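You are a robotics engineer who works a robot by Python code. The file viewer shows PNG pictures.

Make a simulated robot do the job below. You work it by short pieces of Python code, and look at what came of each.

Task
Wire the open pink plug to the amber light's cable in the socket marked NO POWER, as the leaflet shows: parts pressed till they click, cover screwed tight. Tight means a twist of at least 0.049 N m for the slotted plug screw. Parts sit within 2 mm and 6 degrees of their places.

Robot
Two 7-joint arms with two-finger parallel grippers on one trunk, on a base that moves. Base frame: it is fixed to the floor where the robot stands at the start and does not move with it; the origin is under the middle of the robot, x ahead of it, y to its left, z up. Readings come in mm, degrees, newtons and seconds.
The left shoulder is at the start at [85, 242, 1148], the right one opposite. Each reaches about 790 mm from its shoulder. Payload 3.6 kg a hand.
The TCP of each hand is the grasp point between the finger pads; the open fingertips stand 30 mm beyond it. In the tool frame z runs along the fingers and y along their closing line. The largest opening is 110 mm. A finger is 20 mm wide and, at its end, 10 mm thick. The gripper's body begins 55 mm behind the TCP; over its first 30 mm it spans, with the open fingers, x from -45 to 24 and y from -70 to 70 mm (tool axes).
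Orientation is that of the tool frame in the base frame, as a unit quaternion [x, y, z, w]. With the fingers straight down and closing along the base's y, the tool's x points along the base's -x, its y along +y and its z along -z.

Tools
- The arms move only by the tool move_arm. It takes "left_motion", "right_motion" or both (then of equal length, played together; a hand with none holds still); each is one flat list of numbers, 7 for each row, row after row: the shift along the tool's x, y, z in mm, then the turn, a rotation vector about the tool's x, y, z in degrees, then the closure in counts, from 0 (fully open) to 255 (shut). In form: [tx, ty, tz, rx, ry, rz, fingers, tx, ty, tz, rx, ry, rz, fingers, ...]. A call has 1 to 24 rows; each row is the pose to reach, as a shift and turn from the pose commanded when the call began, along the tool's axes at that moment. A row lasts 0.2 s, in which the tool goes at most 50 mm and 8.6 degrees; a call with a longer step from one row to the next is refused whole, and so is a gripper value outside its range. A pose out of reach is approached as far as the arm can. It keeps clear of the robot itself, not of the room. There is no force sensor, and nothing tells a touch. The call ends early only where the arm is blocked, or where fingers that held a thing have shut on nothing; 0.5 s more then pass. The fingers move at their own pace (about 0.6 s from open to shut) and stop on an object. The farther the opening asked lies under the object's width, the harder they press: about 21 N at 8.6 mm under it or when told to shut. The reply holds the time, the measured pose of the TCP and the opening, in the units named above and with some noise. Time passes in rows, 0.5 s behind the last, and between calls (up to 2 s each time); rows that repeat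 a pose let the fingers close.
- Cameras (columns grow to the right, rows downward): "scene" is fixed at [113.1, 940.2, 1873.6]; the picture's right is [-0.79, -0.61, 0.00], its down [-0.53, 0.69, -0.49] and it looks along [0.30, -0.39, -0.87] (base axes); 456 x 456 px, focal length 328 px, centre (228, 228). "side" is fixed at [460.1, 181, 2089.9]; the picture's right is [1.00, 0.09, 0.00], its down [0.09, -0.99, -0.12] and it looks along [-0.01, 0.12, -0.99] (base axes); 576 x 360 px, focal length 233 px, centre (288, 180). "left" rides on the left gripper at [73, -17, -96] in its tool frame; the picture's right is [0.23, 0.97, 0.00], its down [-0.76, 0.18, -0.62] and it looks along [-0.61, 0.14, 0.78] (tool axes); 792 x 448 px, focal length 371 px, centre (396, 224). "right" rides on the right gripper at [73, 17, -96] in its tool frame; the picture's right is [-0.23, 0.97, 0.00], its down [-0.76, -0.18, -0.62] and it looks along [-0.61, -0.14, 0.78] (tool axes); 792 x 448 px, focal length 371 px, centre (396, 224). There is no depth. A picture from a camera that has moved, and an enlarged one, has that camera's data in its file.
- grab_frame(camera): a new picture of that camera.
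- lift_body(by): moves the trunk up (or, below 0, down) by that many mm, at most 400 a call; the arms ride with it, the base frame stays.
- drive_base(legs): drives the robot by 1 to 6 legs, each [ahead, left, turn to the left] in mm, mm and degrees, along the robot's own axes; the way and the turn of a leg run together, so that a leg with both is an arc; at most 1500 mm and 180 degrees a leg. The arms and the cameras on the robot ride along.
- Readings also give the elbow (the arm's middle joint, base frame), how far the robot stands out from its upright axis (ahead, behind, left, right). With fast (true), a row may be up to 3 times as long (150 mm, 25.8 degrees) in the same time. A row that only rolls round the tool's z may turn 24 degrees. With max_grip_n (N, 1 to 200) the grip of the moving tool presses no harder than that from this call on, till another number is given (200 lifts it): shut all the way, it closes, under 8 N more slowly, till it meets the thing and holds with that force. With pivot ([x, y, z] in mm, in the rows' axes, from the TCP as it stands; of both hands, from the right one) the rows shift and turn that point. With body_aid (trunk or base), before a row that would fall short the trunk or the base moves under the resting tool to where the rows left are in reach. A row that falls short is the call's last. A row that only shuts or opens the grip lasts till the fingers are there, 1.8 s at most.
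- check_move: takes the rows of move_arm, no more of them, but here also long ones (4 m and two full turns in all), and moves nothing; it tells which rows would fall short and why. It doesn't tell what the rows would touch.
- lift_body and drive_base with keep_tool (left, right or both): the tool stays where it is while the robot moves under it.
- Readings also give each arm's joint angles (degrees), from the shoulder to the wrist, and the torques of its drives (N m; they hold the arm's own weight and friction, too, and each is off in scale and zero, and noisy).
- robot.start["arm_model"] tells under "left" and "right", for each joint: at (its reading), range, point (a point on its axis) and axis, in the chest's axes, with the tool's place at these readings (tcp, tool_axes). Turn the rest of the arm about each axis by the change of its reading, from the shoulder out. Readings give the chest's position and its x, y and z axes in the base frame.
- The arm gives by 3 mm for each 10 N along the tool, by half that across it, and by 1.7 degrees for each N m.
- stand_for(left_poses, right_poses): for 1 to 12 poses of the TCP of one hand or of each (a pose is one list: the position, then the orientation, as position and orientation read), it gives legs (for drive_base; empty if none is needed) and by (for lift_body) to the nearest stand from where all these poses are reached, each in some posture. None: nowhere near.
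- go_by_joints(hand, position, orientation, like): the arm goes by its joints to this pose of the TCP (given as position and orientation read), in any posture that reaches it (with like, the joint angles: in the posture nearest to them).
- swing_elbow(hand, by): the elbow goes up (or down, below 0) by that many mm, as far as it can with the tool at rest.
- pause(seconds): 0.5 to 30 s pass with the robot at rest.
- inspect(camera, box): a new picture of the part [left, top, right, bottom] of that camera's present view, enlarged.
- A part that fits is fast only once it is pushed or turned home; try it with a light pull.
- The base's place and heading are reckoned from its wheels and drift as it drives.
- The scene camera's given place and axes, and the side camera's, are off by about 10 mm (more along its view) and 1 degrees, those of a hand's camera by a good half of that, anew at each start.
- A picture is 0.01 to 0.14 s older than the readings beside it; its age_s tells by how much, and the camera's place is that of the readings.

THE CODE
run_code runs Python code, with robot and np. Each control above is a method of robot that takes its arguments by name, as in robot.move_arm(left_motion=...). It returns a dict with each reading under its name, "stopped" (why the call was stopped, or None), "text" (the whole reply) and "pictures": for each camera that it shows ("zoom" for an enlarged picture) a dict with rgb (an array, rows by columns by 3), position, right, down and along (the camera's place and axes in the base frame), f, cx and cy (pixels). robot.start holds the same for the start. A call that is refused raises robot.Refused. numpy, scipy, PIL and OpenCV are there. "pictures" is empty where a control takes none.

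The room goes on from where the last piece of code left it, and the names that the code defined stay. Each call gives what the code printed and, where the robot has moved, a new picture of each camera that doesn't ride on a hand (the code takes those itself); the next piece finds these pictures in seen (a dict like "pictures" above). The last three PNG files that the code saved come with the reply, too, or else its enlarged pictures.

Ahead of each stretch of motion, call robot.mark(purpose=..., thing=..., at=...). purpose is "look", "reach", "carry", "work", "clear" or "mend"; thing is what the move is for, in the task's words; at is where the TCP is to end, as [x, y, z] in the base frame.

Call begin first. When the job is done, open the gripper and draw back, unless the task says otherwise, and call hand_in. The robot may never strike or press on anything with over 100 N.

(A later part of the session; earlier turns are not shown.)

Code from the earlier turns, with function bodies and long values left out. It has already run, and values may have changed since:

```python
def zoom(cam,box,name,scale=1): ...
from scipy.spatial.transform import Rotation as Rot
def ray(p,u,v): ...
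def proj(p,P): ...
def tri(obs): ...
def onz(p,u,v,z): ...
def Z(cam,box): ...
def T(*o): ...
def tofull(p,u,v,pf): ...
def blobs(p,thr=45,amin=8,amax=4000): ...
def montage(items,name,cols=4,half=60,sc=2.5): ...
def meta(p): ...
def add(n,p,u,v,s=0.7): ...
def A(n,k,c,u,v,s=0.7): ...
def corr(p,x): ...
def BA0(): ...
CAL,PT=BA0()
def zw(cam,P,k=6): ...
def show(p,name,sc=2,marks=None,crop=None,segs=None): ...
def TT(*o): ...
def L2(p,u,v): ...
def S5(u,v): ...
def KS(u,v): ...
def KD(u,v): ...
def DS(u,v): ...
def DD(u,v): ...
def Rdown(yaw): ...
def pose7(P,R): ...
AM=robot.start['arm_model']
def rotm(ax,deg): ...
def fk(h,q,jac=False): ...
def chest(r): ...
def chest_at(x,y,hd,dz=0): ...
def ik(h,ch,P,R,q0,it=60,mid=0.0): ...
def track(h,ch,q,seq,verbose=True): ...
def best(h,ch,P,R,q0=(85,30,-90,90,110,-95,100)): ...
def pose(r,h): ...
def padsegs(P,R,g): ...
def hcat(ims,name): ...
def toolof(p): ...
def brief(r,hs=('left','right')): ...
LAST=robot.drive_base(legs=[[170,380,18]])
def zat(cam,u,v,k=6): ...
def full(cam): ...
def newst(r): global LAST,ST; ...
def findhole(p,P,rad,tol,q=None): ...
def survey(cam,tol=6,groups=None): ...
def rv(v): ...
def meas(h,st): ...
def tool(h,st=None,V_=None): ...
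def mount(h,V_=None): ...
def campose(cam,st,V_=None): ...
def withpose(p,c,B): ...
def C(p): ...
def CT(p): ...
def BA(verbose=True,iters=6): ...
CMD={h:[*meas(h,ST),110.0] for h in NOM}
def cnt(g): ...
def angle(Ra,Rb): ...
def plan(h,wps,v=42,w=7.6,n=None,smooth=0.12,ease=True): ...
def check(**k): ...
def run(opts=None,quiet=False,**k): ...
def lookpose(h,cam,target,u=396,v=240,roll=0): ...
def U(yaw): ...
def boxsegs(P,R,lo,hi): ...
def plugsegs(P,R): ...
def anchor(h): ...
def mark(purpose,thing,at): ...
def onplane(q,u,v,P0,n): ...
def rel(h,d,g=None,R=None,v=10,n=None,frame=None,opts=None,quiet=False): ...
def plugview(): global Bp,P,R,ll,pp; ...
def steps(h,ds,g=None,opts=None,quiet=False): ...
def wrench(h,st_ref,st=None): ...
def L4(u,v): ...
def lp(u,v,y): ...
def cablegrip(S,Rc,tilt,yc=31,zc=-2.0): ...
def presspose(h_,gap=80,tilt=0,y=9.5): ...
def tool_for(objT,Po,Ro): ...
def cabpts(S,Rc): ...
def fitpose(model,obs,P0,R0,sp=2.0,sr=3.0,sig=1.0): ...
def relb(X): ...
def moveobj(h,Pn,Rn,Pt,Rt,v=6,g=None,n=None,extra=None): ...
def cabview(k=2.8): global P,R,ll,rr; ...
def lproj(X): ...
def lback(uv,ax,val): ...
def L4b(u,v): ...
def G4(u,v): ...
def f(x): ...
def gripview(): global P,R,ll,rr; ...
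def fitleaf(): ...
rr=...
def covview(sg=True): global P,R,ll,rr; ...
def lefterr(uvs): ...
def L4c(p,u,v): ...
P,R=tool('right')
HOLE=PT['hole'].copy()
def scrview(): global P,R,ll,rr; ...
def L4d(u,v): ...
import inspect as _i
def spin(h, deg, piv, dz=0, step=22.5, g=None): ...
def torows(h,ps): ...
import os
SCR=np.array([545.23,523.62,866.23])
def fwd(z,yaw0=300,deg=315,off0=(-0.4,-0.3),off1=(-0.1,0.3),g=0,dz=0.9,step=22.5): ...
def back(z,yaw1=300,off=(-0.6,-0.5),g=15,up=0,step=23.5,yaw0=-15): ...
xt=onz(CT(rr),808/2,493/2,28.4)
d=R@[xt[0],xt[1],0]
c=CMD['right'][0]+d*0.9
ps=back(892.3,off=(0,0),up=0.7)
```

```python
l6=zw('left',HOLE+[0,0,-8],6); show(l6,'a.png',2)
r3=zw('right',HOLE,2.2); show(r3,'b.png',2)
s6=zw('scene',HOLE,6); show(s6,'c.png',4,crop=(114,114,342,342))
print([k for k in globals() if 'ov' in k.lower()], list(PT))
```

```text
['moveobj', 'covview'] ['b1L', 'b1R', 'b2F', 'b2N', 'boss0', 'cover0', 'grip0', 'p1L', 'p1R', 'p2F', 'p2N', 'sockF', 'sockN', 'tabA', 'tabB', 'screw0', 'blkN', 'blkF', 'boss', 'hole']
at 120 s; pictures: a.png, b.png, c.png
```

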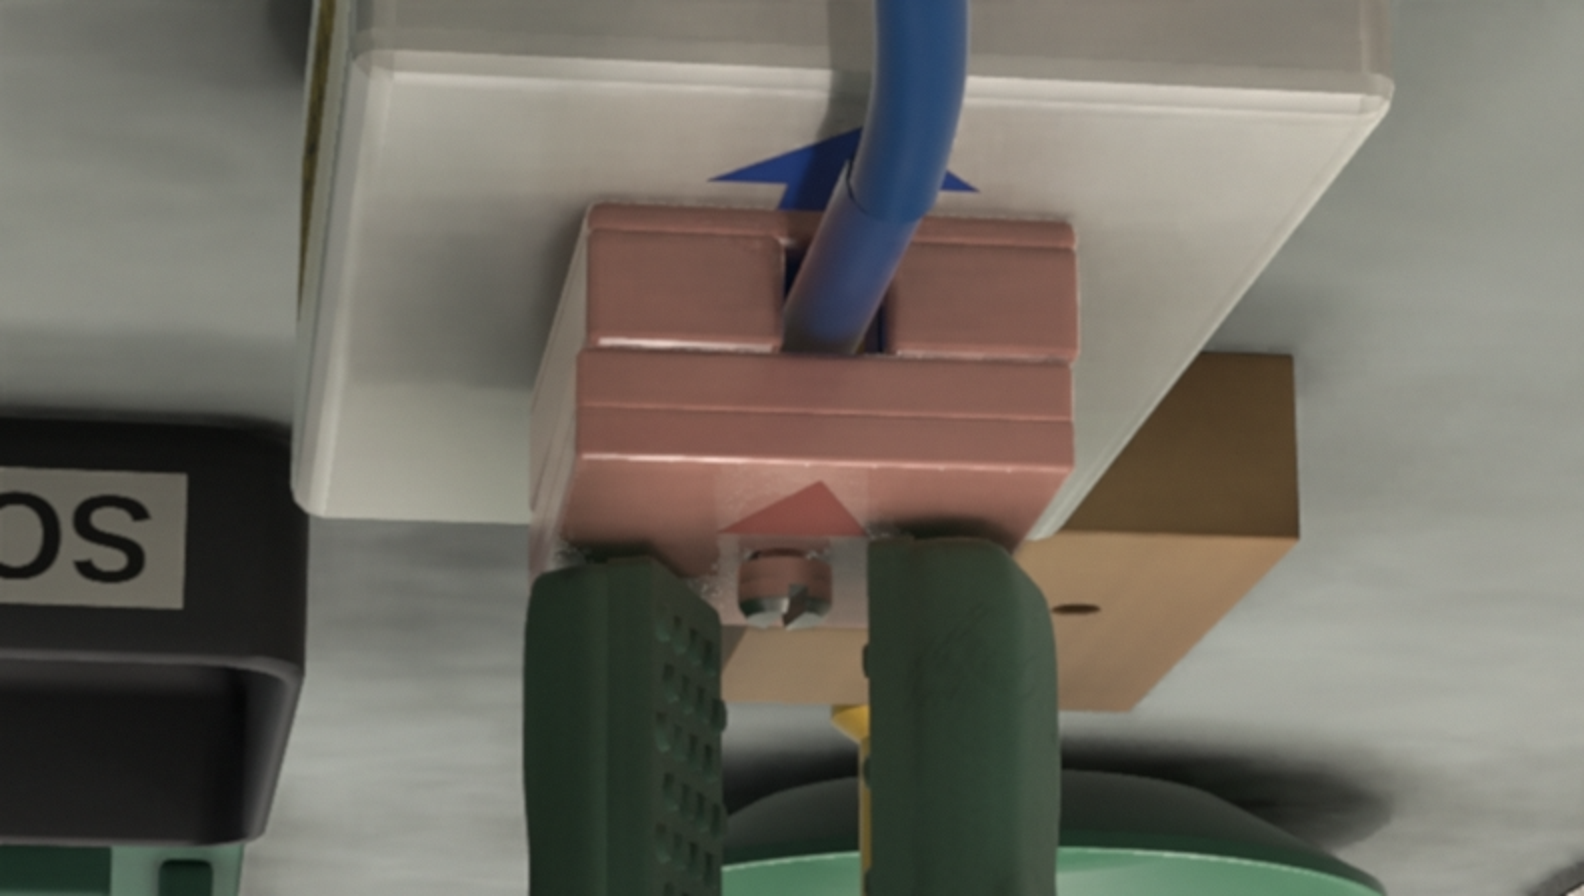

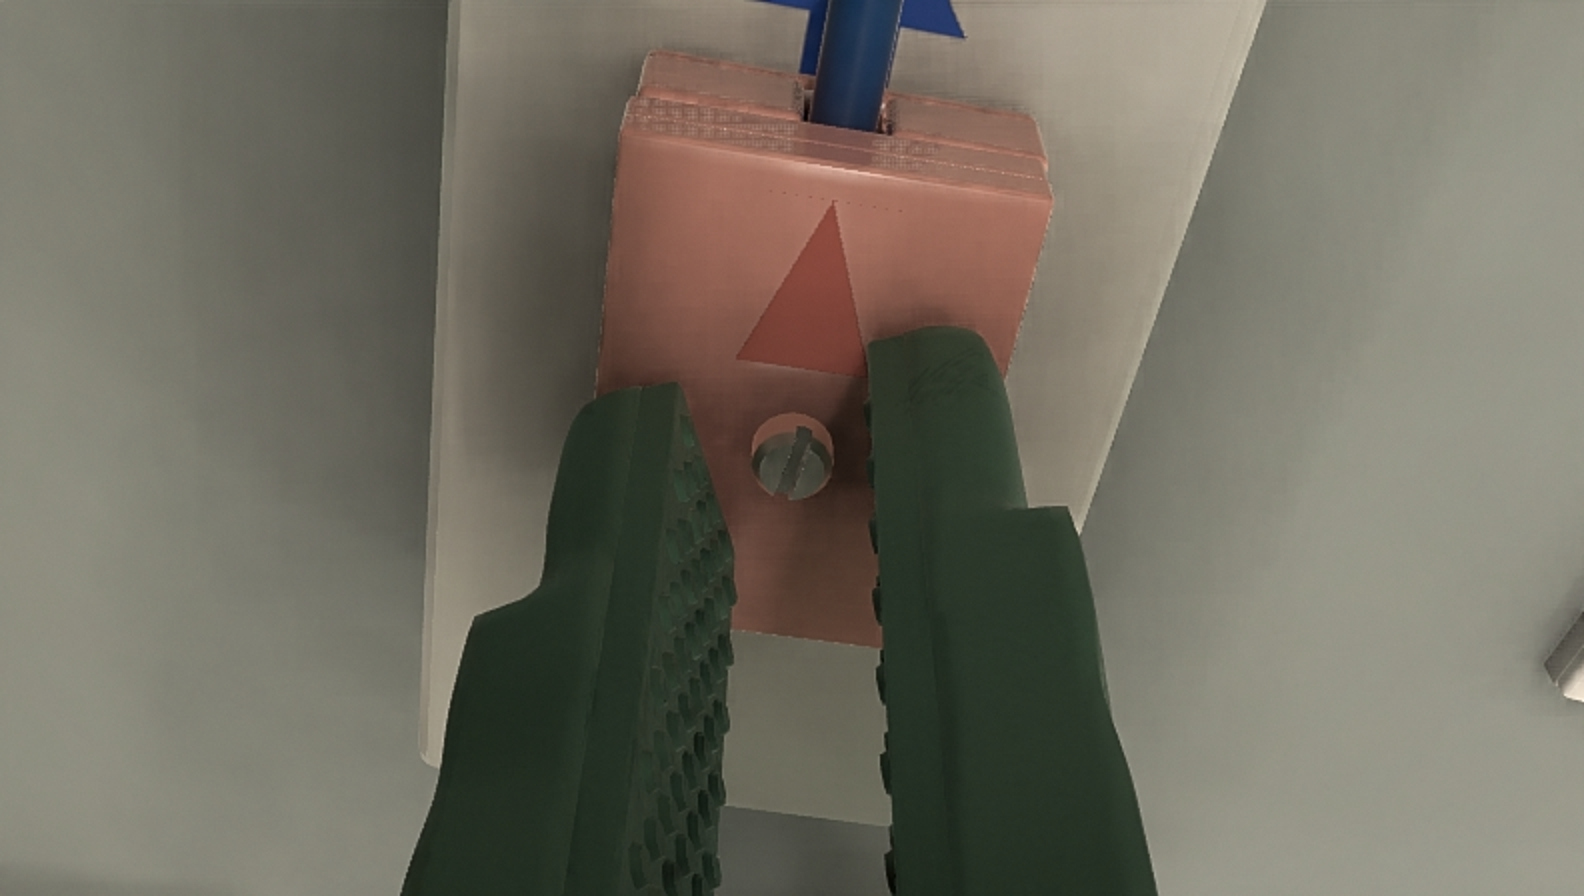

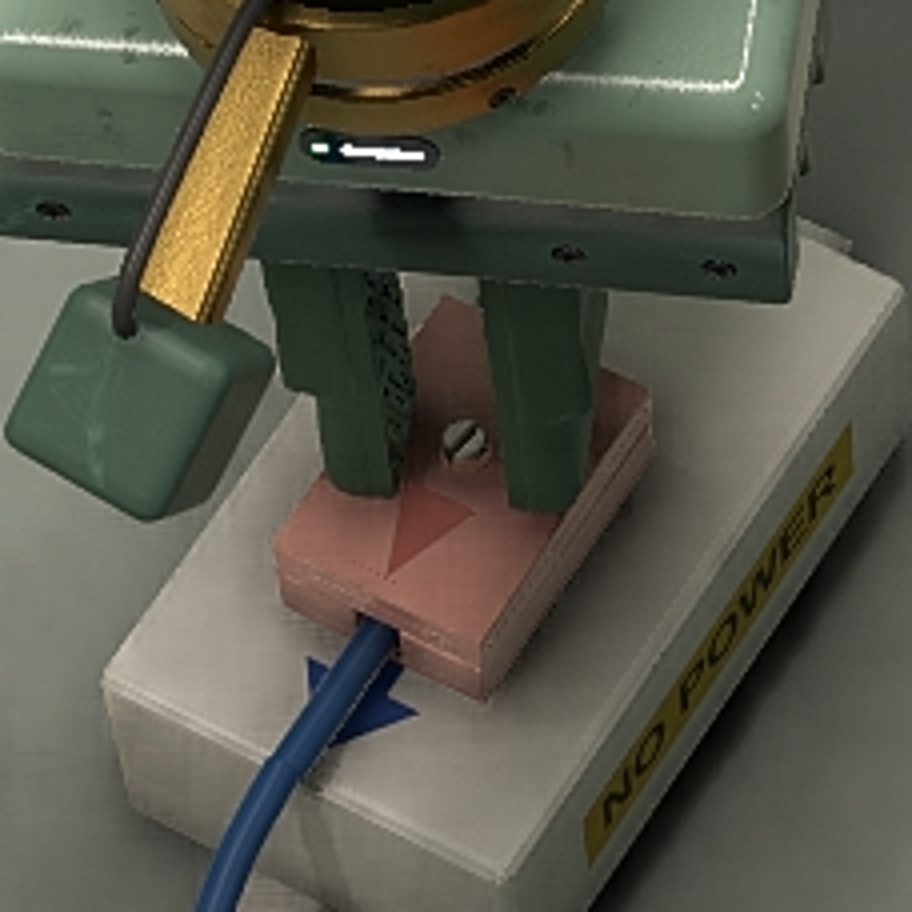

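```python
SCR[2]=865.0
xt=onz(CT(rr),785/2,487/2,27.65); print('screw in tool',xt); d=R@[xt[0],xt[1],0]; print(d)
e=onz(C(rr),802/2,440/2,865.0)-onz(C(rr),767/2,533/2,865.0); print('slot yaw',np.degrees(np.arctan2(e[1],e[0]))%180+180)
c=CMD['right'][0]+d*0.7; print(c-SCR)
ps=fwd(892.5,deg=320,off0=(c-SCR)[:2],off1=(-0.2,0.2),dz=0.5,step=23); ps[0]=(ps[0][0],ps[0][1],12)
if check(right=ps):
    mark('work','slotted plug screw',ps[-1][0])
    run(right=ps)
    survey('right',4); survey('left',4); BA(False); scrview(); print(P-SCR, wrench('right',[54,55,57]))
    l6=zw('left',HOLE+[0,0,-8],6); show(l6,'b.png',2)
```

```text
screw in tool [ 0.014 -0.485 27.65 ]
[-0.426 -0.233  0.001]
slot yaw 269.49046995260255
[-0.298 -0.163 27.301]
check: 16 rows every row is in reach
t 124.1 stopped None base [191.1, 416.1, 17.8] chest [251.8, 435.8, 1151.9]
  right [544.1 525.  891.6] rpy [ -0.21  -0.15 -20.15] gap 5.9 q [109.1, 11.1, -111.0, 113.8, 113.8, -81.9, 162.5] tq [12.32, -0.09, 6.76, -1.03, -0.22, 0.24, 0.35]
   right meas-cmd [-0.4  0.8 -0.1] rot [-0.21 -0.07 -0.13]
survey right 67 p1L:0.8/1.18 p1R:0.8/1.17 blkN:0.7/1.16 blkF:0.6/1.19
survey left 67 p1L:0.6/1.03 p1R:0.6/0.98 blkF:0.8/1.04
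cost 286.3
tool [-0.67  0.77 32.14]
[-0.262  0.477 27.09 ] [1.5 3.6 1.4]
at 124 s; pictures: scene, side, a.png, b.png
```

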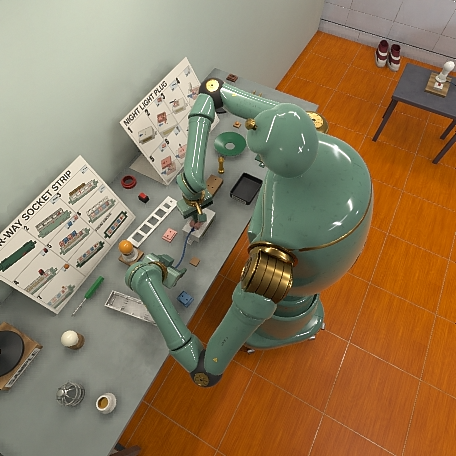

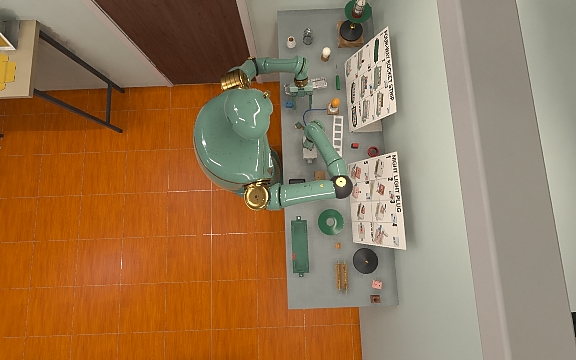

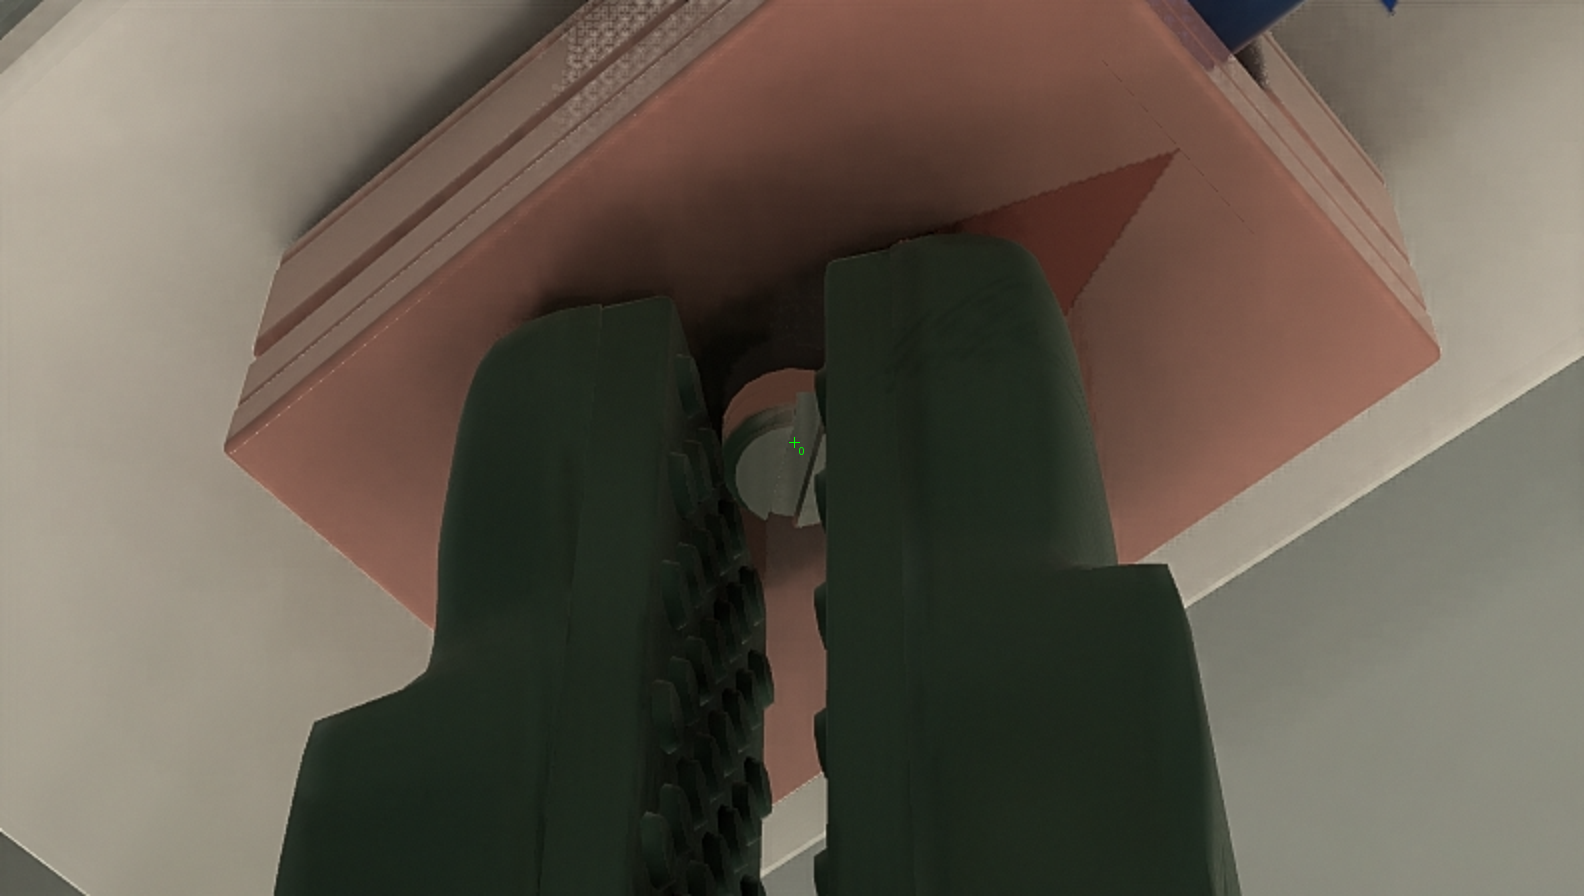

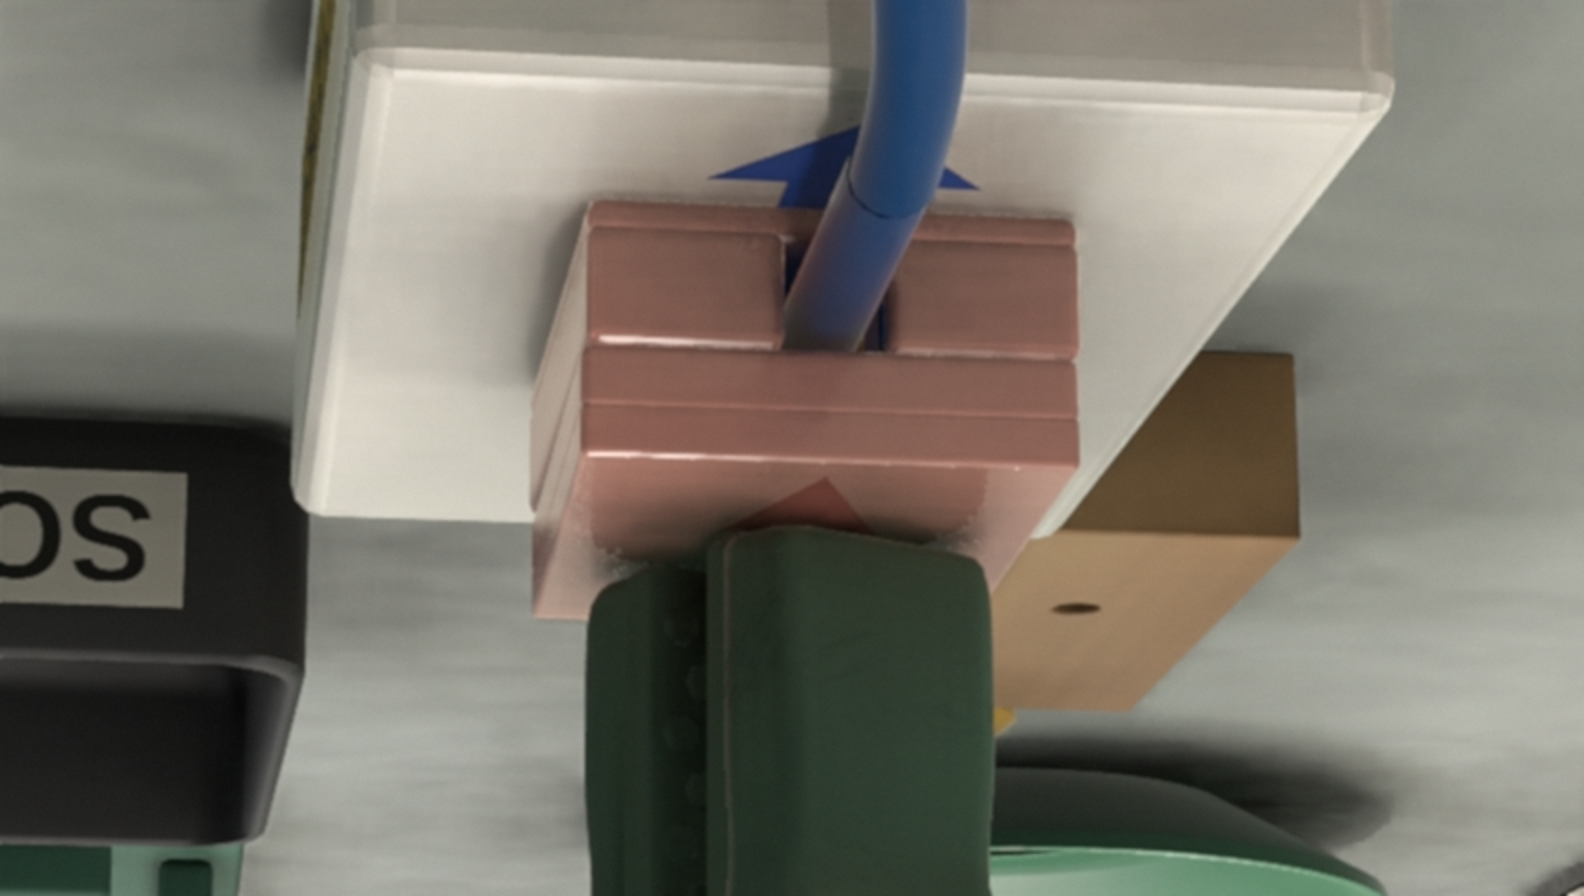

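```python
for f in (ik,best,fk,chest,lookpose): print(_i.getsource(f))
print(TT(DS(92,1043),DD(280,105)),TT(DS(777,68),DD(371,822)),TT(DS(832,98),DD(313,827)))
print(LAST['text'])
```

```text
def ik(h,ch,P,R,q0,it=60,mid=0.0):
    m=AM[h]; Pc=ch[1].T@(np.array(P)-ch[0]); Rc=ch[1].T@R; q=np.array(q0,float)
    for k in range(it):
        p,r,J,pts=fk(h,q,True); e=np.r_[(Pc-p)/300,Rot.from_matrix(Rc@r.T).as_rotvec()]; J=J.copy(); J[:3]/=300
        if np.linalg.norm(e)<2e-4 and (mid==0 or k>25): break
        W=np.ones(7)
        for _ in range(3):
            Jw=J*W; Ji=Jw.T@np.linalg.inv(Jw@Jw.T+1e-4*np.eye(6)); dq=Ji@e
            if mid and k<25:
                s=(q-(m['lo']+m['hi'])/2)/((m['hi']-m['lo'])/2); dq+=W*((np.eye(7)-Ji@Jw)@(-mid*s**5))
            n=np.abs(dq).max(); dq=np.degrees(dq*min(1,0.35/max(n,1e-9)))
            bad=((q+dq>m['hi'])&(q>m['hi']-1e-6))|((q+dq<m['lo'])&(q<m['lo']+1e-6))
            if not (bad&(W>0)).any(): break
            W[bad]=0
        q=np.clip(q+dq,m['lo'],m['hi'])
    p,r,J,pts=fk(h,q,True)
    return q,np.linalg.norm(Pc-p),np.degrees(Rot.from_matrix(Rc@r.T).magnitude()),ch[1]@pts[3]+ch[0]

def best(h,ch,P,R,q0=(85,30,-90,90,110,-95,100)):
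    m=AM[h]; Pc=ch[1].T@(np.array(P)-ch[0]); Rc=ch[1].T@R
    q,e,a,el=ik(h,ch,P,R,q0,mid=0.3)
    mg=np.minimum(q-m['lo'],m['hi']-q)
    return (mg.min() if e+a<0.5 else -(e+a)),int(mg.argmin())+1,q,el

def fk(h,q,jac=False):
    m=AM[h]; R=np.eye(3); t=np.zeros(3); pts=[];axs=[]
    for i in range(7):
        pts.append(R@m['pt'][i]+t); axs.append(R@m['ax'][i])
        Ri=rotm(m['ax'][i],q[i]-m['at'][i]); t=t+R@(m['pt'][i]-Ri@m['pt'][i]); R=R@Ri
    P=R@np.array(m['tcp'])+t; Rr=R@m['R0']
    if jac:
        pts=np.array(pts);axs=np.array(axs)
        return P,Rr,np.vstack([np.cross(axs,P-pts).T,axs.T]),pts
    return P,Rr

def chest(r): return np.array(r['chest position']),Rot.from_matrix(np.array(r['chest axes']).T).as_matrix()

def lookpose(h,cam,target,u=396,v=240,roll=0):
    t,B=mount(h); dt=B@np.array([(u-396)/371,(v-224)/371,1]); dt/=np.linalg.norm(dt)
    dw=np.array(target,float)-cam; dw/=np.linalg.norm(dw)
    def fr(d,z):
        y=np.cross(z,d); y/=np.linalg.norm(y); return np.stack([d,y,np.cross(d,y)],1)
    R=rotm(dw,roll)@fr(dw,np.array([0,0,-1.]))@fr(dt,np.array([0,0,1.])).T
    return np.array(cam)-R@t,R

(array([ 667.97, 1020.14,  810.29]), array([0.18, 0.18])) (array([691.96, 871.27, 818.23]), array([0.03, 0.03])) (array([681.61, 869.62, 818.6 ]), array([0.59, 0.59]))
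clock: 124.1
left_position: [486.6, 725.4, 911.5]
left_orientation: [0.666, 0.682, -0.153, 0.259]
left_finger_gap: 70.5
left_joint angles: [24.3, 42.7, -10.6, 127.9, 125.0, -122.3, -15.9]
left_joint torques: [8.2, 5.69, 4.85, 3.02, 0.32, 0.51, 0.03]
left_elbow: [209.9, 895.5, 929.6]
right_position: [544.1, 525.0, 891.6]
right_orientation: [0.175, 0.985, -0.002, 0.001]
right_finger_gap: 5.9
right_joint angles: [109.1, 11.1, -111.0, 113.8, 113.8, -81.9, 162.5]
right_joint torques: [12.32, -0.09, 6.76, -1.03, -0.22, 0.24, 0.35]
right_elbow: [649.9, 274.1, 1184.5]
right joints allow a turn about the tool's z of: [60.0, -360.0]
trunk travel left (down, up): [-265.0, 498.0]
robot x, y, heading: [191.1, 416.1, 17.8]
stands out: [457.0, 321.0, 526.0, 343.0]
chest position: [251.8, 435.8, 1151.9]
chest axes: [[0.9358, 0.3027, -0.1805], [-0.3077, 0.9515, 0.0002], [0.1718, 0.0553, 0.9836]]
at 124 s; pictures: none, as the robot has not moved
```

```python
def Rcrank(phi,beta):
    c,s=np.cos(np.radians(phi)),np.sin(np.radians(phi))
    return np.stack([[0,0,1.],[s,-c,0],[c,s,0]],1)@rotm(np.array([0,1.,0]),-beta)
def tipT(beta,L=98,zg=24.5):
    return np.array([0,0,zg])+L*(rotm(np.array([0,1.,0]),-beta).T@[-1,0,0])
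ch=chest(LAST); print(AM['left']['lo'],AM['left']['hi'])
for beta in (0,20,35):
    q=np.array(LAST['left_joint angles']); print('beta',beta)
    res={}
    for seq in (range(-80,71,15),range(-95,-186,-15)):
        q=np.array(LAST['left_joint angles'])
        for phi in seq:
            Rc=Rcrank(phi,beta); Pc=np.array([545.2,523.6,862.5])-Rc@tipT(beta)
            m,j,q,el=best('left',ch,Pc,Rc,q); res[phi]=(round(m,1),j,q.round(0),el.round(0))
    for k in sorted(res): print(k,*res[k])
```

```text
[ -66.  -23. -147.    2. -164. -164. -172.] [170. 147. 147. 144. 164. 164. 172.]
beta 0
-185 -210.9 5 [  32.  -13.  -37.   88.  164. -162. -172.] [349. 632. 878.]
-170 -167.5 5 [  33.  -13.  -29.   86.  164. -162. -172.] [355. 635. 881.]
-155 -132.4 5 [  41.  -10.  -31.   86.  164. -151. -172.] [385. 661. 899.]
-140 -92.3 5 [  39.   -9.  -23.   87.  164. -153. -172.] [376. 669. 893.]
-125 -53.2 5 [  36.   -8.  -15.   90.  164. -154. -172.] [363. 672. 883.]
-110 -16.1 5 [  31.   -9.   -7.   94.  164. -157. -172.] [342. 666. 872.]
-95 0.0 7 [  24.  -14.    3.  103.  157. -158. -172.] [314. 631. 861.]
-80 -5.4 2 [  17.  -23.   11.  116.  146. -159. -172.] [289. 579. 864.]
-65 -39.6 2 [  13.  -23.   12.  128.  135. -150. -172.] [269. 573. 860.]
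-50 -68.1 2 [   8.  -23.    8.  142.  114. -136. -172.] [249. 565. 859.]
-35 -87.4 2 [   9.  -23.   -1.  144.   89. -122. -172.] [256. 562. 861.]
-20 1.8 4 [  13.   32.  -62.  142.  -29.  -48. -115.] [178. 817. 872.]
-5 5.0 4 [  13.   23.  -71.  139.  -41.  -69. -104.] [190. 770. 851.]
10 12.0 4 [ 10.  11. -73. 132. -51. -83. -99.] [189. 704. 837.]
25 21.7 4 [  6.  -0. -72. 122. -60. -94. -94.] [190. 640. 837.]
40 12.3 2 [   5.  -11.  -70.  111.  -65. -106.  -85.] [205. 585. 847.]
55 2.6 2 [   7.  -20.  -66.   98.  -65. -122.  -73.] [230. 542. 865.]
70 -9.1 2 [  20.  -23.  -68.   87.  -28. -164.  -41.] [294. 549. 877.]
beta 20
-185 -197.9 5 [  42.   -6.  -48.   98.  164. -164. -172.] [380. 676. 895.]
-170 -154.3 5 [  51.   -7.  -47.   93.  164. -159. -172.] [416. 683. 926.]
-155 -113.3 5 [  49.   -5.  -39.   92.  164. -158. -172.] [411. 694. 922.]
-140 -72.0 5 [  47.   -3.  -32.   92.  164. -158. -172.] [402. 706. 916.]
-125 -30.6 5 [  45.   -1.  -25.   93.  164. -158. -172.] [388. 718. 906.]
-110 0.0 7 [  39.   -0.  -16.   99.  160. -156. -172.] [364. 717. 888.]
-95 0.0 7 [  30.   -3.   -9.  111.  143. -148. -172.] [329. 690. 866.]
-80 0.0 7 [  22.   -9.   -4.  123.  128. -144. -172.] [296. 651. 853.]
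-65 0.0 7 [  13.  -21.   -0.  134.  113. -147. -172.] [268. 579. 858.]
-50 -18.1 2 [   7.  -23.   -5.  144.   93. -138. -172.] [245. 557. 861.]
-35 -21.8 4 [  76.   43. -101.  144.    8.  -60.  -88.] [ 349.  924. 1043.]
-20 -29.8 4 [  99.   18. -126.  144.   22. -106.  -37.] [ 462.  835. 1124.]
-5 -12.5 4 [  69.   16. -103.  144.   35. -139.  -44.] [425. 809. 984.]
10 4.6 4 [  23.    5.  -75.  139.   -8. -123.  -94.] [269. 693. 845.]
25 14.4 4 [   9.   -8.  -71.  130.  -32. -115. -101.] [221. 604. 844.]
40 4.9 2 [   5.  -18.  -68.  118.  -44. -119.  -92.] [220. 550. 861.]
55 0.0 2 [  15.  -23.  -68.  106.  -26. -149.  -64.] [274. 542. 874.]
70 -32.7 2 [  17.  -23.  -65.  101.  -17. -164.  -45.] [283. 546. 875.]
beta 35
-185 -139.6 5 [  79.    3.  -68.   59.  164. -160.  127.] [ 480.  754. 1047.]
-170 -118.9 5 [  71.    7.  -57.   65.  164. -158.  142.] [ 459.  770. 1010.]
-155 -81.7 5 [  66.    9.  -50.   74.  164. -153.  153.] [442. 778. 987.]
-140 -31.9 5 [  85.   20.  -81.   83.  164. -111.  125.] [ 450.  839. 1073.]
-125 6.1 5 [  81.   25.  -75.   93.  158. -101.  134.] [ 430.  859. 1058.]
-110 17.0 5 [ 80.  33. -77. 104. 147. -82. 137.] [ 400.  892. 1061.]
-95 28.0 7 [ 83.  41. -81. 115. 134. -62. 144.] [ 373.  919. 1075.]
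-80 3.9 7 [  33.    8.  -21.  126.  118. -127. -168.] [323. 750. 873.]
-65 8.2 7 [  34.   21.  -30.  135.   96. -103. -164.] [300. 806. 885.]
-50 0.8 4 [  51.   38.  -56.  143.   69.  -77. -140.] [315. 893. 962.]
-35 -20.6 4 [  43.   27.  -54.  144.   58.  -96. -123.] [322. 838. 915.]
-20 -27.5 4 [  69.   25.  -83.  144.   51. -110.  -78.] [405. 848. 997.]
-5 -12.5 4 [  80.   14.  -95.  144.   70. -142.  -34.] [ 457.  805. 1039.]
10 3.7 4 [ 122.   -7. -116.  140.   91. -124.    9.] [ 491.  699. 1249.]
25 7.3 2 [ 127.  -16. -114.  132.  108. -124.   20.] [ 485.  650. 1268.]
40 2.1 2 [ 128.  -21. -114.  122.  122. -125.   26.] [ 480.  620. 1271.]
55 0.0 2 [ 125.  -23. -113.  111.  137. -134.   35.] [ 485.  611. 1253.]
70 0.0 2 [ 117.  -23. -111.  100.  157. -153.   54.] [ 496.  614. 1219.]
at 124 s; pictures: none, as the robot has not moved
```

```python
RZ=np.diag([-1.,-1,1])
TIP0=np.array([667.97,1020.14,809.0]); BUTT0=np.array([686.8,870.45,809.0]); ax=(TIP0-BUTT0); LD=np.linalg.norm(ax); ax/=LD; YD=np.degrees(np.arctan2(ax[1],ax[0])); print(LD,YD)
q0=np.array(LAST['left_joint angles'])
for beta in (0,12,25):
    Rp=Rdown(YD)@rotm(np.array([0,1.,0]),-beta)@RZ; tT=RZ@tipT(beta,88,23.5); Pp=TIP0-Rp@tT
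    m,j,qp,el=best('left',ch,Pp,Rp,q0); print('beta',beta,'pick',Pp.round(0),round(m,1),j,qp.round(0),el.round(0))
    for tipw in ([545,590,890],[560,620,890],[545,560,900]):
        for phi in (-110,-95,-80,-65):
            Rc=Rcrank(phi,beta)@RZ; Pc=np.array(tipw)-Rc@tT
            m,j,q,el=best('left',ch,Pc,Rc,qp); print('   ',tipw,phi,round(m,1),j,q.round(0),el.round(0))
qr=np.array(LAST['right_joint angles'])
for tipw in ([545,590,890],[560,620,890],[545,560,900],[545,523,862]):
    for yaw in (180,285):
      for up in (0,55):
        m,j,q,el=best('right',ch,np.array(tipw)+[0,0,140+up],Rdown(yaw),qr); print('right',tipw,yaw,up,round(m,1),j,q.round(0),el.round(0))
```

```text
150.86969543284687 97.16976578736093
beta 0 pick [679. 933. 832.] 48.5 6 [  69.   29.  -44.   53.   90. -115.  -51.] [ 395.  876. 1020.]
    [545, 590, 890] -110 -28.9 5 [  39.   21.  -26.   89.  164. -121.  -30.] [322. 817. 902.]
    [545, 590, 890] -95 9.7 5 [  33.   24.  -21.  101.  154. -106.  -34.] [288. 826. 892.]
    [545, 590, 890] -80 25.1 5 [ 22.  24. -14. 113. 139. -90. -36.] [239. 815. 873.]
    [545, 590, 890] -65 19.1 4 [ 12.  25. -10. 125. 122. -73. -37.] [189. 804. 865.]
    [560, 620, 890] -110 -54.6 5 [  39.   21.  -22.   82.  164. -124.  -30.] [322. 821. 904.]
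    [560, 620, 890] -95 4.6 5 [  36.   25.  -20.   95.  159. -111.  -34.] [299. 835. 902.]
    [560, 620, 890] -80 20.3 5 [ 25.  25. -11. 108. 144. -96. -35.] [251. 821. 879.]
    [560, 620, 890] -65 24.4 4 [ 14.  25.  -7. 120. 128. -78. -37.] [203. 809. 867.]
    [545, 560, 900] -110 -3.5 5 [  41.   15.  -25.   92.  164. -124.  -23.] [342. 791. 899.]
    [545, 560, 900] -95 14.7 5 [  33.   22.  -23.  104.  149. -101.  -33.] [295. 813. 888.]
    [545, 560, 900] -80 27.3 4 [ 23.  23. -18. 117. 133. -85. -35.] [246. 807. 871.]
    [545, 560, 900] -65 15.9 4 [ 13.  24. -15. 128. 115. -68. -34.] [198. 800. 863.]
beta 12 pick [680. 928. 832.] 47.9 6 [  70.   29.  -53.   59.   84. -116.  -43.] [ 395.  876. 1020.]
    [545, 590, 890] -110 0.0 5 [  51.   29.  -39.   93.  164. -115.  -34.] [346. 861. 950.]
    [545, 590, 890] -95 15.5 5 [  40.   31.  -28.  106.  148. -101.  -32.] [299. 862. 922.]
    [545, 590, 890] -80 26.0 4 [ 29.  33. -21. 118. 133. -85. -30.] [252. 861. 905.]
    [545, 590, 890] -65 14.5 4 [ 20.  36. -18. 129. 114. -68. -25.] [208. 861. 900.]
    [560, 620, 890] -110 -26.7 5 [  49.   29.  -34.   87.  164. -120.  -33.] [339. 863. 946.]
    [560, 620, 890] -95 10.5 5 [  42.   32.  -27.  100.  153. -106.  -33.] [307. 868. 931.]
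    [560, 620, 890] -80 26.2 5 [ 31.  33. -18. 112. 138. -91. -31.] [260. 865. 910.]
    [560, 620, 890] -65 19.9 4 [ 21.  36. -14. 124. 120. -73. -28.] [214. 865. 903.]
    [545, 560, 900] -110 4.4 5 [  51.   26.  -39.   96.  160. -111.  -32.] [356. 847. 945.]
    [545, 560, 900] -95 20.2 5 [ 41.  28. -30. 109. 144. -97. -30.] [310. 850. 918.]
    [545, 560, 900] -80 23.1 4 [ 31.  31. -25. 121. 127. -81. -27.] [265. 853. 903.]
    [545, 560, 900] -65 11.6 4 [ 23.  34. -23. 132. 106. -66. -19.] [224. 854. 895.]
beta 25 pick [680. 923. 830.] 44.9 6 [  71.   28.  -62.   62.   78. -119.  -34.] [ 403.  869. 1020.]
    [545, 590, 890] -110 6.9 5 [  60.   33.  -48.   99.  157. -109.  -33.] [358. 886. 988.]
    [545, 590, 890] -95 21.5 5 [ 50.  37. -37. 110. 143. -97. -27.] [316. 892. 962.]
    [545, 590, 890] -80 22.3 4 [ 40.  40. -31. 122. 127. -84. -20.] [276. 897. 946.]
    [545, 590, 890] -65 11.3 4 [ 33.  43. -27. 133. 107. -72.  -8.] [242. 900. 939.]
    [560, 620, 890] -110 1.9 5 [  63.   35.  -48.   93.  162. -115.  -35.] [ 360.  893. 1000.]
    [560, 620, 890] -95 16.6 5 [  51.   38.  -36.  104.  147. -102.  -30.] [318. 898. 970.]
    [560, 620, 890] -80 28.0 4 [ 41.  41. -28. 116. 132. -88. -23.] [277. 901. 952.]
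    [560, 620, 890] -65 16.6 4 [ 33.  44. -24. 127. 114. -74. -14.] [241. 905. 945.]
    [545, 560, 900] -110 10.6 5 [  60.   30.  -47.  101.  153. -107.  -30.] [371. 871. 983.]
    [545, 560, 900] -95 25.6 5 [ 51.  33. -39. 113. 138. -94. -24.] [331. 880. 958.]
    [545, 560, 900] -80 19.8 4 [ 43.  37. -34. 124. 122. -82. -15.] [295. 886. 943.]
    [545, 560, 900] -65 8.9 4 [ 36.  39. -32. 135. 101. -73.  -0.] [265. 888. 933.]
right [545, 590, 890] 180 0 -211.9 3 [ 128.    2. -147.  144.  164.   66.  172.] [ 615.  307. 1274.]
right [545, 590, 890] 180 55 -234.3 3 [ 134.    5. -147.  144.  164.   60.  172.] [ 607.  286. 1303.]
right [545, 590, 890] 285 0 -16.5 5 [ 153.   -9. -130.  102.  164.  -55.  172.] [ 514.  341. 1378.]
right [545, 590, 890] 285 55 -32.3 5 [ 155.   -3. -127.  102.  164.  -61.  172.] [ 514.  310. 1393.]
right [560, 620, 890] 180 0 -218.9 3 [ 131.   18. -147.  143.  164.   47.  172.] [ 629.  217. 1279.]
right [560, 620, 890] 180 55 -240.4 4 [ 134.    4. -145.  144.  164.   62.  172.] [ 607.  290. 1301.]
right [560, 620, 890] 285 0 -19.2 5 [ 148.  -11. -130.   94.  164.  -59.  172.] [ 525.  357. 1360.]
right [560, 620, 890] 285 55 -33.5 5 [ 151.   -6. -126.   94.  164.  -65.  172.] [ 525.  330. 1376.]
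right [545, 560, 900] 180 0 -193.6 3 [ 129.   19. -147.  144.  164.   48.  172.] [ 633.  213. 1272.]
right [545, 560, 900] 180 55 -214.3 3 [ 136.   26. -147.  144.  164.   38.  172.] [ 619.  174. 1295.]
right [545, 560, 900] 285 0 -13.1 5 [ 156.   -5. -131.  108.  164.  -55.  172.] [ 510.  317. 1393.]
right [545, 560, 900] 285 55 -30.5 5 [ 159.    1. -127.  108.  164.  -61.  172.] [ 510.  284. 1405.]
right [545, 523, 862] 180 0 -171.1 3 [ 123.   12. -147.  144.  164.   58.  172.] [ 639.  253. 1246.]
right [545, 523, 862] 180 55 -197.1 3 [ 129.   16. -147.  144.  164.   52.  172.] [ 631.  232. 1274.]
right [545, 523, 862] 285 0 0.0 7 [ 156.   -5. -135.  115.  161.  -48.  172.] [ 510.  317. 1393.]
right [545, 523, 862] 285 55 -10.5 5 [ 160.    1. -131.  114.  164.  -56.  172.] [ 505.  282. 1408.]
at 124 s; pictures: none, as the robot has not moved
```

```python
for tipw in ([548,595,890],[545,523,862]):
    for yaw,j7 in ((190,-30),(285,-120),(100,50)):
      for up in (0,70):
        m,j,q,el=best('right',ch,np.array(tipw)+[0,0,140+up],Rdown(yaw),(92,15,-94,114,113,-106,j7)); print('right',tipw,yaw,up,round(m,1),j,q.round(0),el.round(0))
RP=Rdown(YD+180); tTL=RZ@tipT(0,90,23.5); PP=TIP0-RP@tTL; print(PP,tTL)
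TIPH=np.array([548,595,890.]); RH=Rcrank(-80,0)@RZ; PH=TIPH-RH@tTL; print(PH)
def yawpath(pts,y0,y1,g0,g1,n,delay=0):
    pts=np.array(pts,float); s=np.r_[0,np.cumsum(np.linalg.norm(np.diff(pts,axis=0),axis=1))]; s/=s[-1]
    st=np.ones(n); st[0]=st[-1]=0.5; t=np.cumsum(st)/st.sum(); out=[]
    for i,x in enumerate(t):
        d=min(0.1,x,1-x); Pq=np.mean([[np.interp(x+e,s,pts[:,k]) for k in range(3)] for e in np.linspace(-d,d,7)],0)
        out.append((Pq,Rdown(y0+(y1-y0)*x),g0+(g1-g0)*x))
    return out
ps1=spin('right',24,[0,0,0],0,step=12); ps1.append((ps1[-1][0]+[0,0,0.5],ps1[-1][1],16)); check(right=ps1)
```

```text
right [548, 595, 890] 190 0 26.0 2 [ 113.    3.  -90.   97.  137. -109.  -43.] [ 631.  318. 1217.]
right [548, 595, 890] 190 70 14.9 5 [ 122.    3.  -87.   93.  149. -114.  -43.] [ 617.  315. 1263.]
right [548, 595, 890] 285 0 25.6 2 [ 107.    3.  -83.   97.  137. -118. -132.] [ 636.  321. 1186.]
right [548, 595, 890] 285 70 15.3 5 [ 116.    2.  -81.   93.  149. -122. -132.] [ 624.  320. 1238.]
right [548, 595, 890] 100 0 26.0 2 [ 113.    3.  -90.   97.  137. -108.   47.] [ 631.  318. 1218.]
right [548, 595, 890] 100 70 14.9 5 [ 122.    3.  -87.   93.  149. -114.   47.] [ 617.  315. 1264.]
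right [545, 523, 862] 190 0 29.2 4 [ 112.   15.  -93.  115.  133. -103.  -41.] [ 649.  253. 1210.]
right [545, 523, 862] 190 70 18.7 5 [ 122.   15.  -90.  111.  145. -107.  -42.] [ 635.  248. 1260.]
right [545, 523, 862] 285 0 29.2 4 [ 105.   15.  -86.  115.  133. -113. -130.] [ 654.  255. 1176.]
right [545, 523, 862] 285 70 18.0 5 [ 115.   15.  -83.  111.  146. -116. -130.] [ 644.  253. 1230.]
right [545, 523, 862] 100 0 29.2 4 [ 112.   15.  -93.  115.  133. -103.   49.] [ 649.  253. 1211.]
right [545, 523, 862] 100 70 18.7 5 [ 122.   15.  -90.  111.  145. -107.   47.] [ 635.  248. 1261.]
[679.203 930.844 832.5  ] [90.   0.  23.5]
[543.919 618.143 980.   ]
check: 3 rows every row is in reach
at 124 s; pictures: scene, side
```

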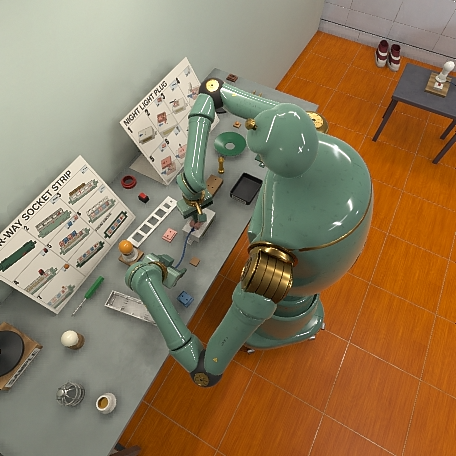

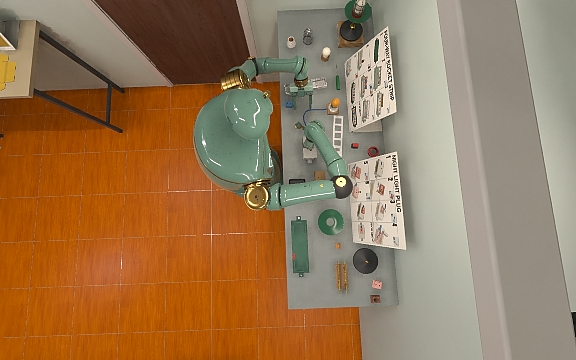

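```python
sA=zat('scene',68,236,2.6); show(sA,'a.png',2)
sB=zat('side',368,80,3); show(sB,'b.png',2)
```

```text
at 124 s; pictures: a.png, b.png
```

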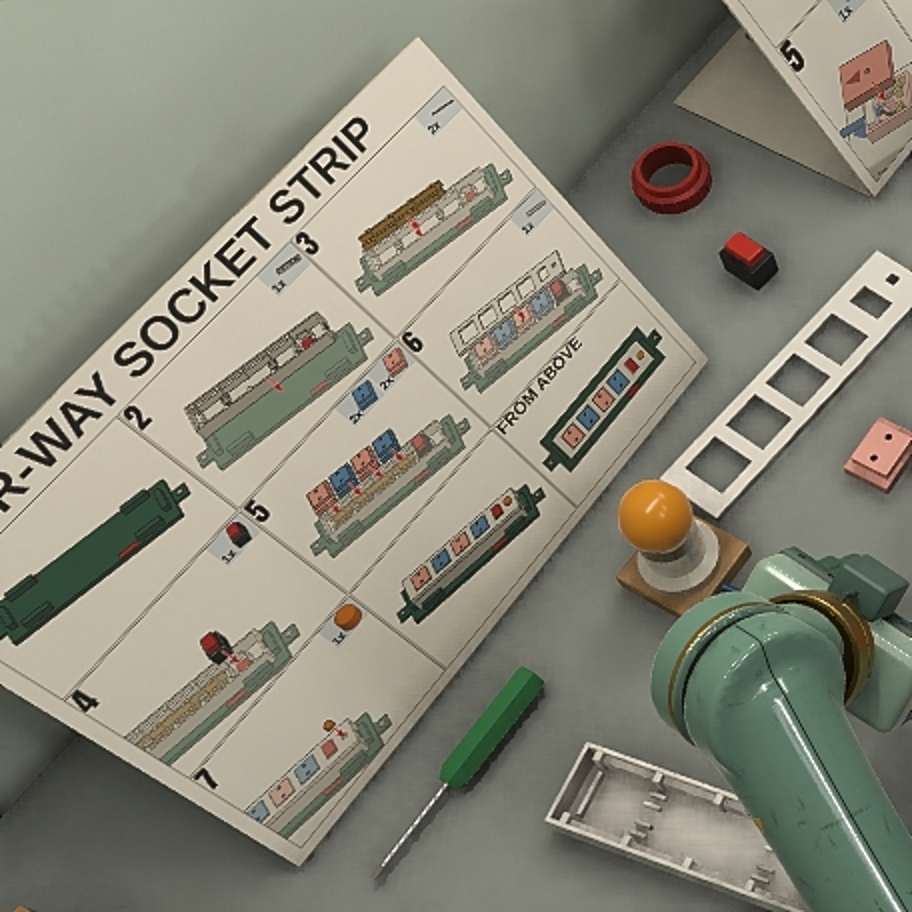

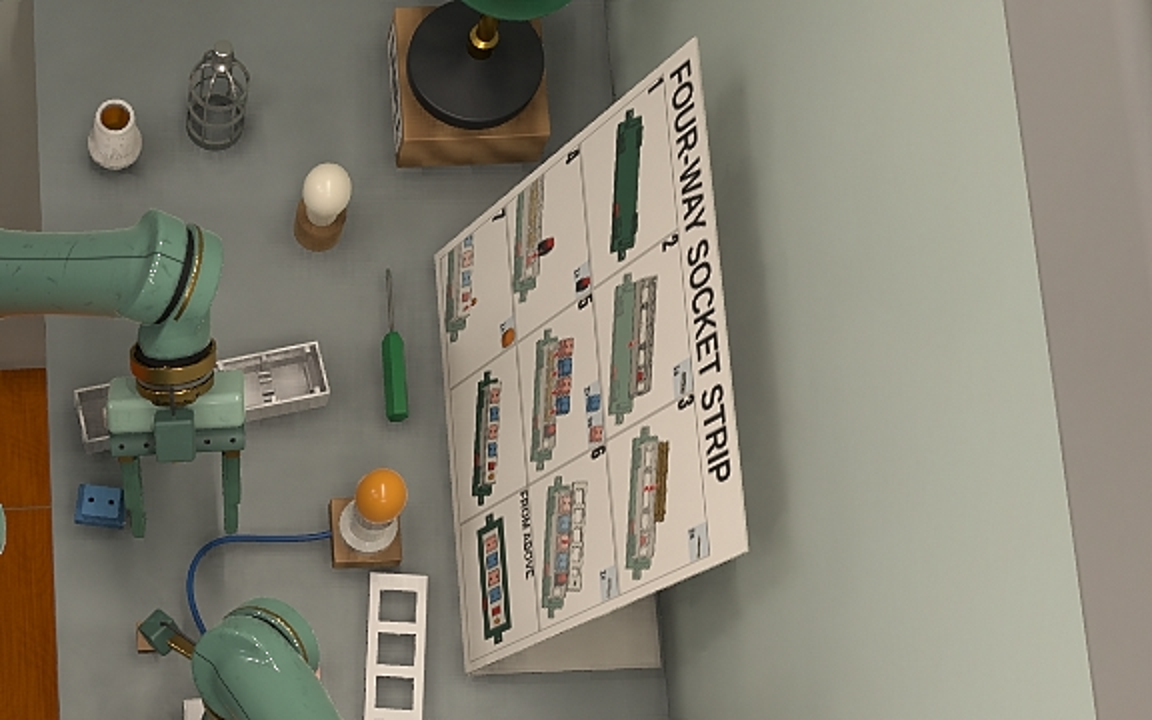

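```python
A1=TT(L2(sA,301,864),L2(sB,434,257)); A2=TT(L2(sA,708,359),L2(sB,468,673)); A3=TT(L2(sA,418,39),L2(sB,746,551)); print(A1,A2,A3)
nL=np.cross(A2[0]-A1[0],A3[0]-A2[0]); nL/=np.linalg.norm(nL); nL*=-np.sign(nL[0]); print(nL)
for c in [(-45,70,-55),(24,70,-55),(24,-70,-55),(0,32,31),(0,42,0)]: print(c,(PP+RP@np.array(c,float)).round(0),round((PP+RP@np.array(c,float)-A1[0])@nL,1))
print('bulb',TT(L2(sA,655,516),L2(sB,381,493)),'tray',TT(L2(sA,590,744),L2(sB,331,395)),TT(L2(sA,545,821),L2(sB,321,342)))
```

```text
(array([ 712.91, 1040.44,  804.4 ]), array([0.73, 0.73])) (array([765.42, 626.82, 804.73]), array([0.74, 0.74])) (array([ 903.65,  643.6 , 1067.81]), array([0.19, 0.19]))
[-0.877 -0.111  0.468]
(-45, 70, -55) [754. 895. 888.] 18.7
(24, 70, -55) [746. 963. 888.] 18.7
(24, -70, -55) [607. 946. 888.] 142.4
(0, 32, 31) [711. 935. 802.] 12.1
(0, 42, 0) [721. 936. 832.] 17.7
bulb (array([661.19, 755.93, 886.24]), array([0.42, 0.42])) tray (array([619.56, 882.58, 817.71]), array([0.97, 0.97])) (array([606.3 , 934.18, 818.63]), array([1.39, 1.39]))
at 124 s; pictures: none, as the robot has not moved
```

```python
P0=CMD['right'][0].copy()
pr=[(P0+[0,0,0.6],CMD['right'][1],16)]+yawpath([P0+[0,0,1],P0+[0,0,50],TIPH+[0,0,205]],-20,190,16,42,11)
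pl=plan('left',[([560,850,930],None,60),(PP+[-10,-2,75],RP,40),(PP+[0,0,48],RP,38)],v=40,n=12)
# spread the left hand's turn over the whole way
R0=CMD['left'][1]; w=Rot.from_matrix(RP@R0.T).as_rotvec()
pl=[(p,Rot.from_rotvec(w*min(1,(i+0.5)/9.5)).as_matrix()@R0,g) for i,(p,_,g) in enumerate(pl)]
print(np.array([p[0] for p in pl]).round(0))
if check(left=pl,right=pr):
    mark('reach','screwdriver',pl[-1][0])
    run(left=pl,right=pr)
    survey('right',4); BA(False)
    lf=full('left'); show(lf,'a.png',2,marks=[TIP0,BUTT0])
    rr=zw('right',HOLE,6); show(rr,'b.png',2,marks=[HOLE])
```

```text
[[496. 738. 914.]
 [512. 767. 918.]
 [529. 795. 922.]
 [545. 823. 926.]
 [562. 847. 928.]
 [580. 865. 926.]
 [600. 879. 922.]
 [619. 892. 918.]
 [638. 906. 914.]
 [657. 920. 909.]
 [673. 929. 895.]
 [679. 931. 880.]]
check: 12 rows every row is in reach
Traceback (most recent call last):
  File "code104", line 10, in <module>
    run(left=pl,right=pr)
    ~~~^^^^^^^^^^^^^^^^^^
  File "code22", line 36, in run
    r=robot.move_arm(**{h+'_motion':torows(h,ps[i:i+L]) for h,ps in k.items()},**(opts or {})); newst(r)
Refused: row 2 steps farther than a row can; nothing moved
at 124 s; pictures: scene, side
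```

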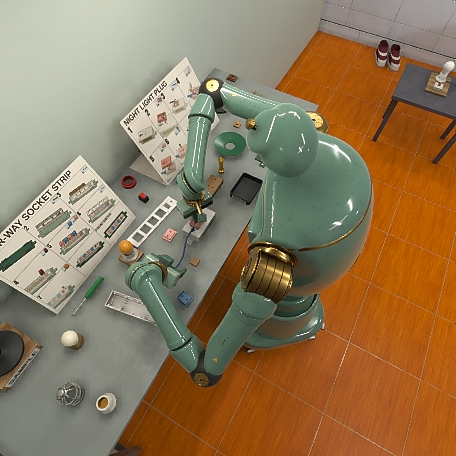

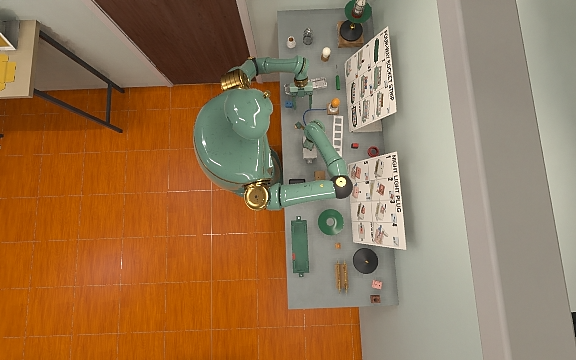

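```python
pr=[(P0+[0,0,0.6],CMD['right'][1],16)]+yawpath([P0+[0,0,1],P0+[0,0,50],TIPH+[0,0,205]],-20,10,16,42,11)
if check(left=pl,right=pr):
    mark('reach','screwdriver',pl[-1][0])
    run(left=pl,right=pr)
    survey('right',4); BA(False)
    lf=full('left'); show(lf,'a.png',2,marks=[TIP0,BUTT0])
    rr=zw('right',HOLE,6); show(rr,'b.png',2,marks=[HOLE])
```

```text
check: 12 rows every row is in reach
t 127.0 stopped None base [191.1, 416.2, 17.8] chest [252.8, 435.3, 1152.8]
  left [676.  932.6 880.2] rpy [  0.24  -0.1  -82.71] gap 39.5 q [67.7, 26.5, -30.0, 58.7, 90.1, -133.4, -42.5] tq [16.47, 2.75, 4.19, 4.39, -0.13, 0.13, 0.07]
  right [ 548.8  594.1 1095.1] rpy [-0.23  0.02  9.98] gap 40.9 q [126.7, 2.9, -92.6, 93.5, 149.7, -105.9, 130.8] tq [10.89, 3.52, 5.7, -2.57, 0.01, 0.12, 0.44]
   left meas-cmd [-2.5  1.9 -1.1] rot [-0.05 -0.2   0.06]
   right meas-cmd [ 1.2 -1.1  0.4] rot [-0.09 -0.06 -0.02]
survey right 68 b1L:1.4/1.12 b1R:1.4/1.11 p1L:1.4/1.14 p1R:1.4/1.14 blkN:1.4/1.19 blkF:1.4/1.22
cost 291.6
at 127 s; pictures: scene, side, a.png, b.png
```

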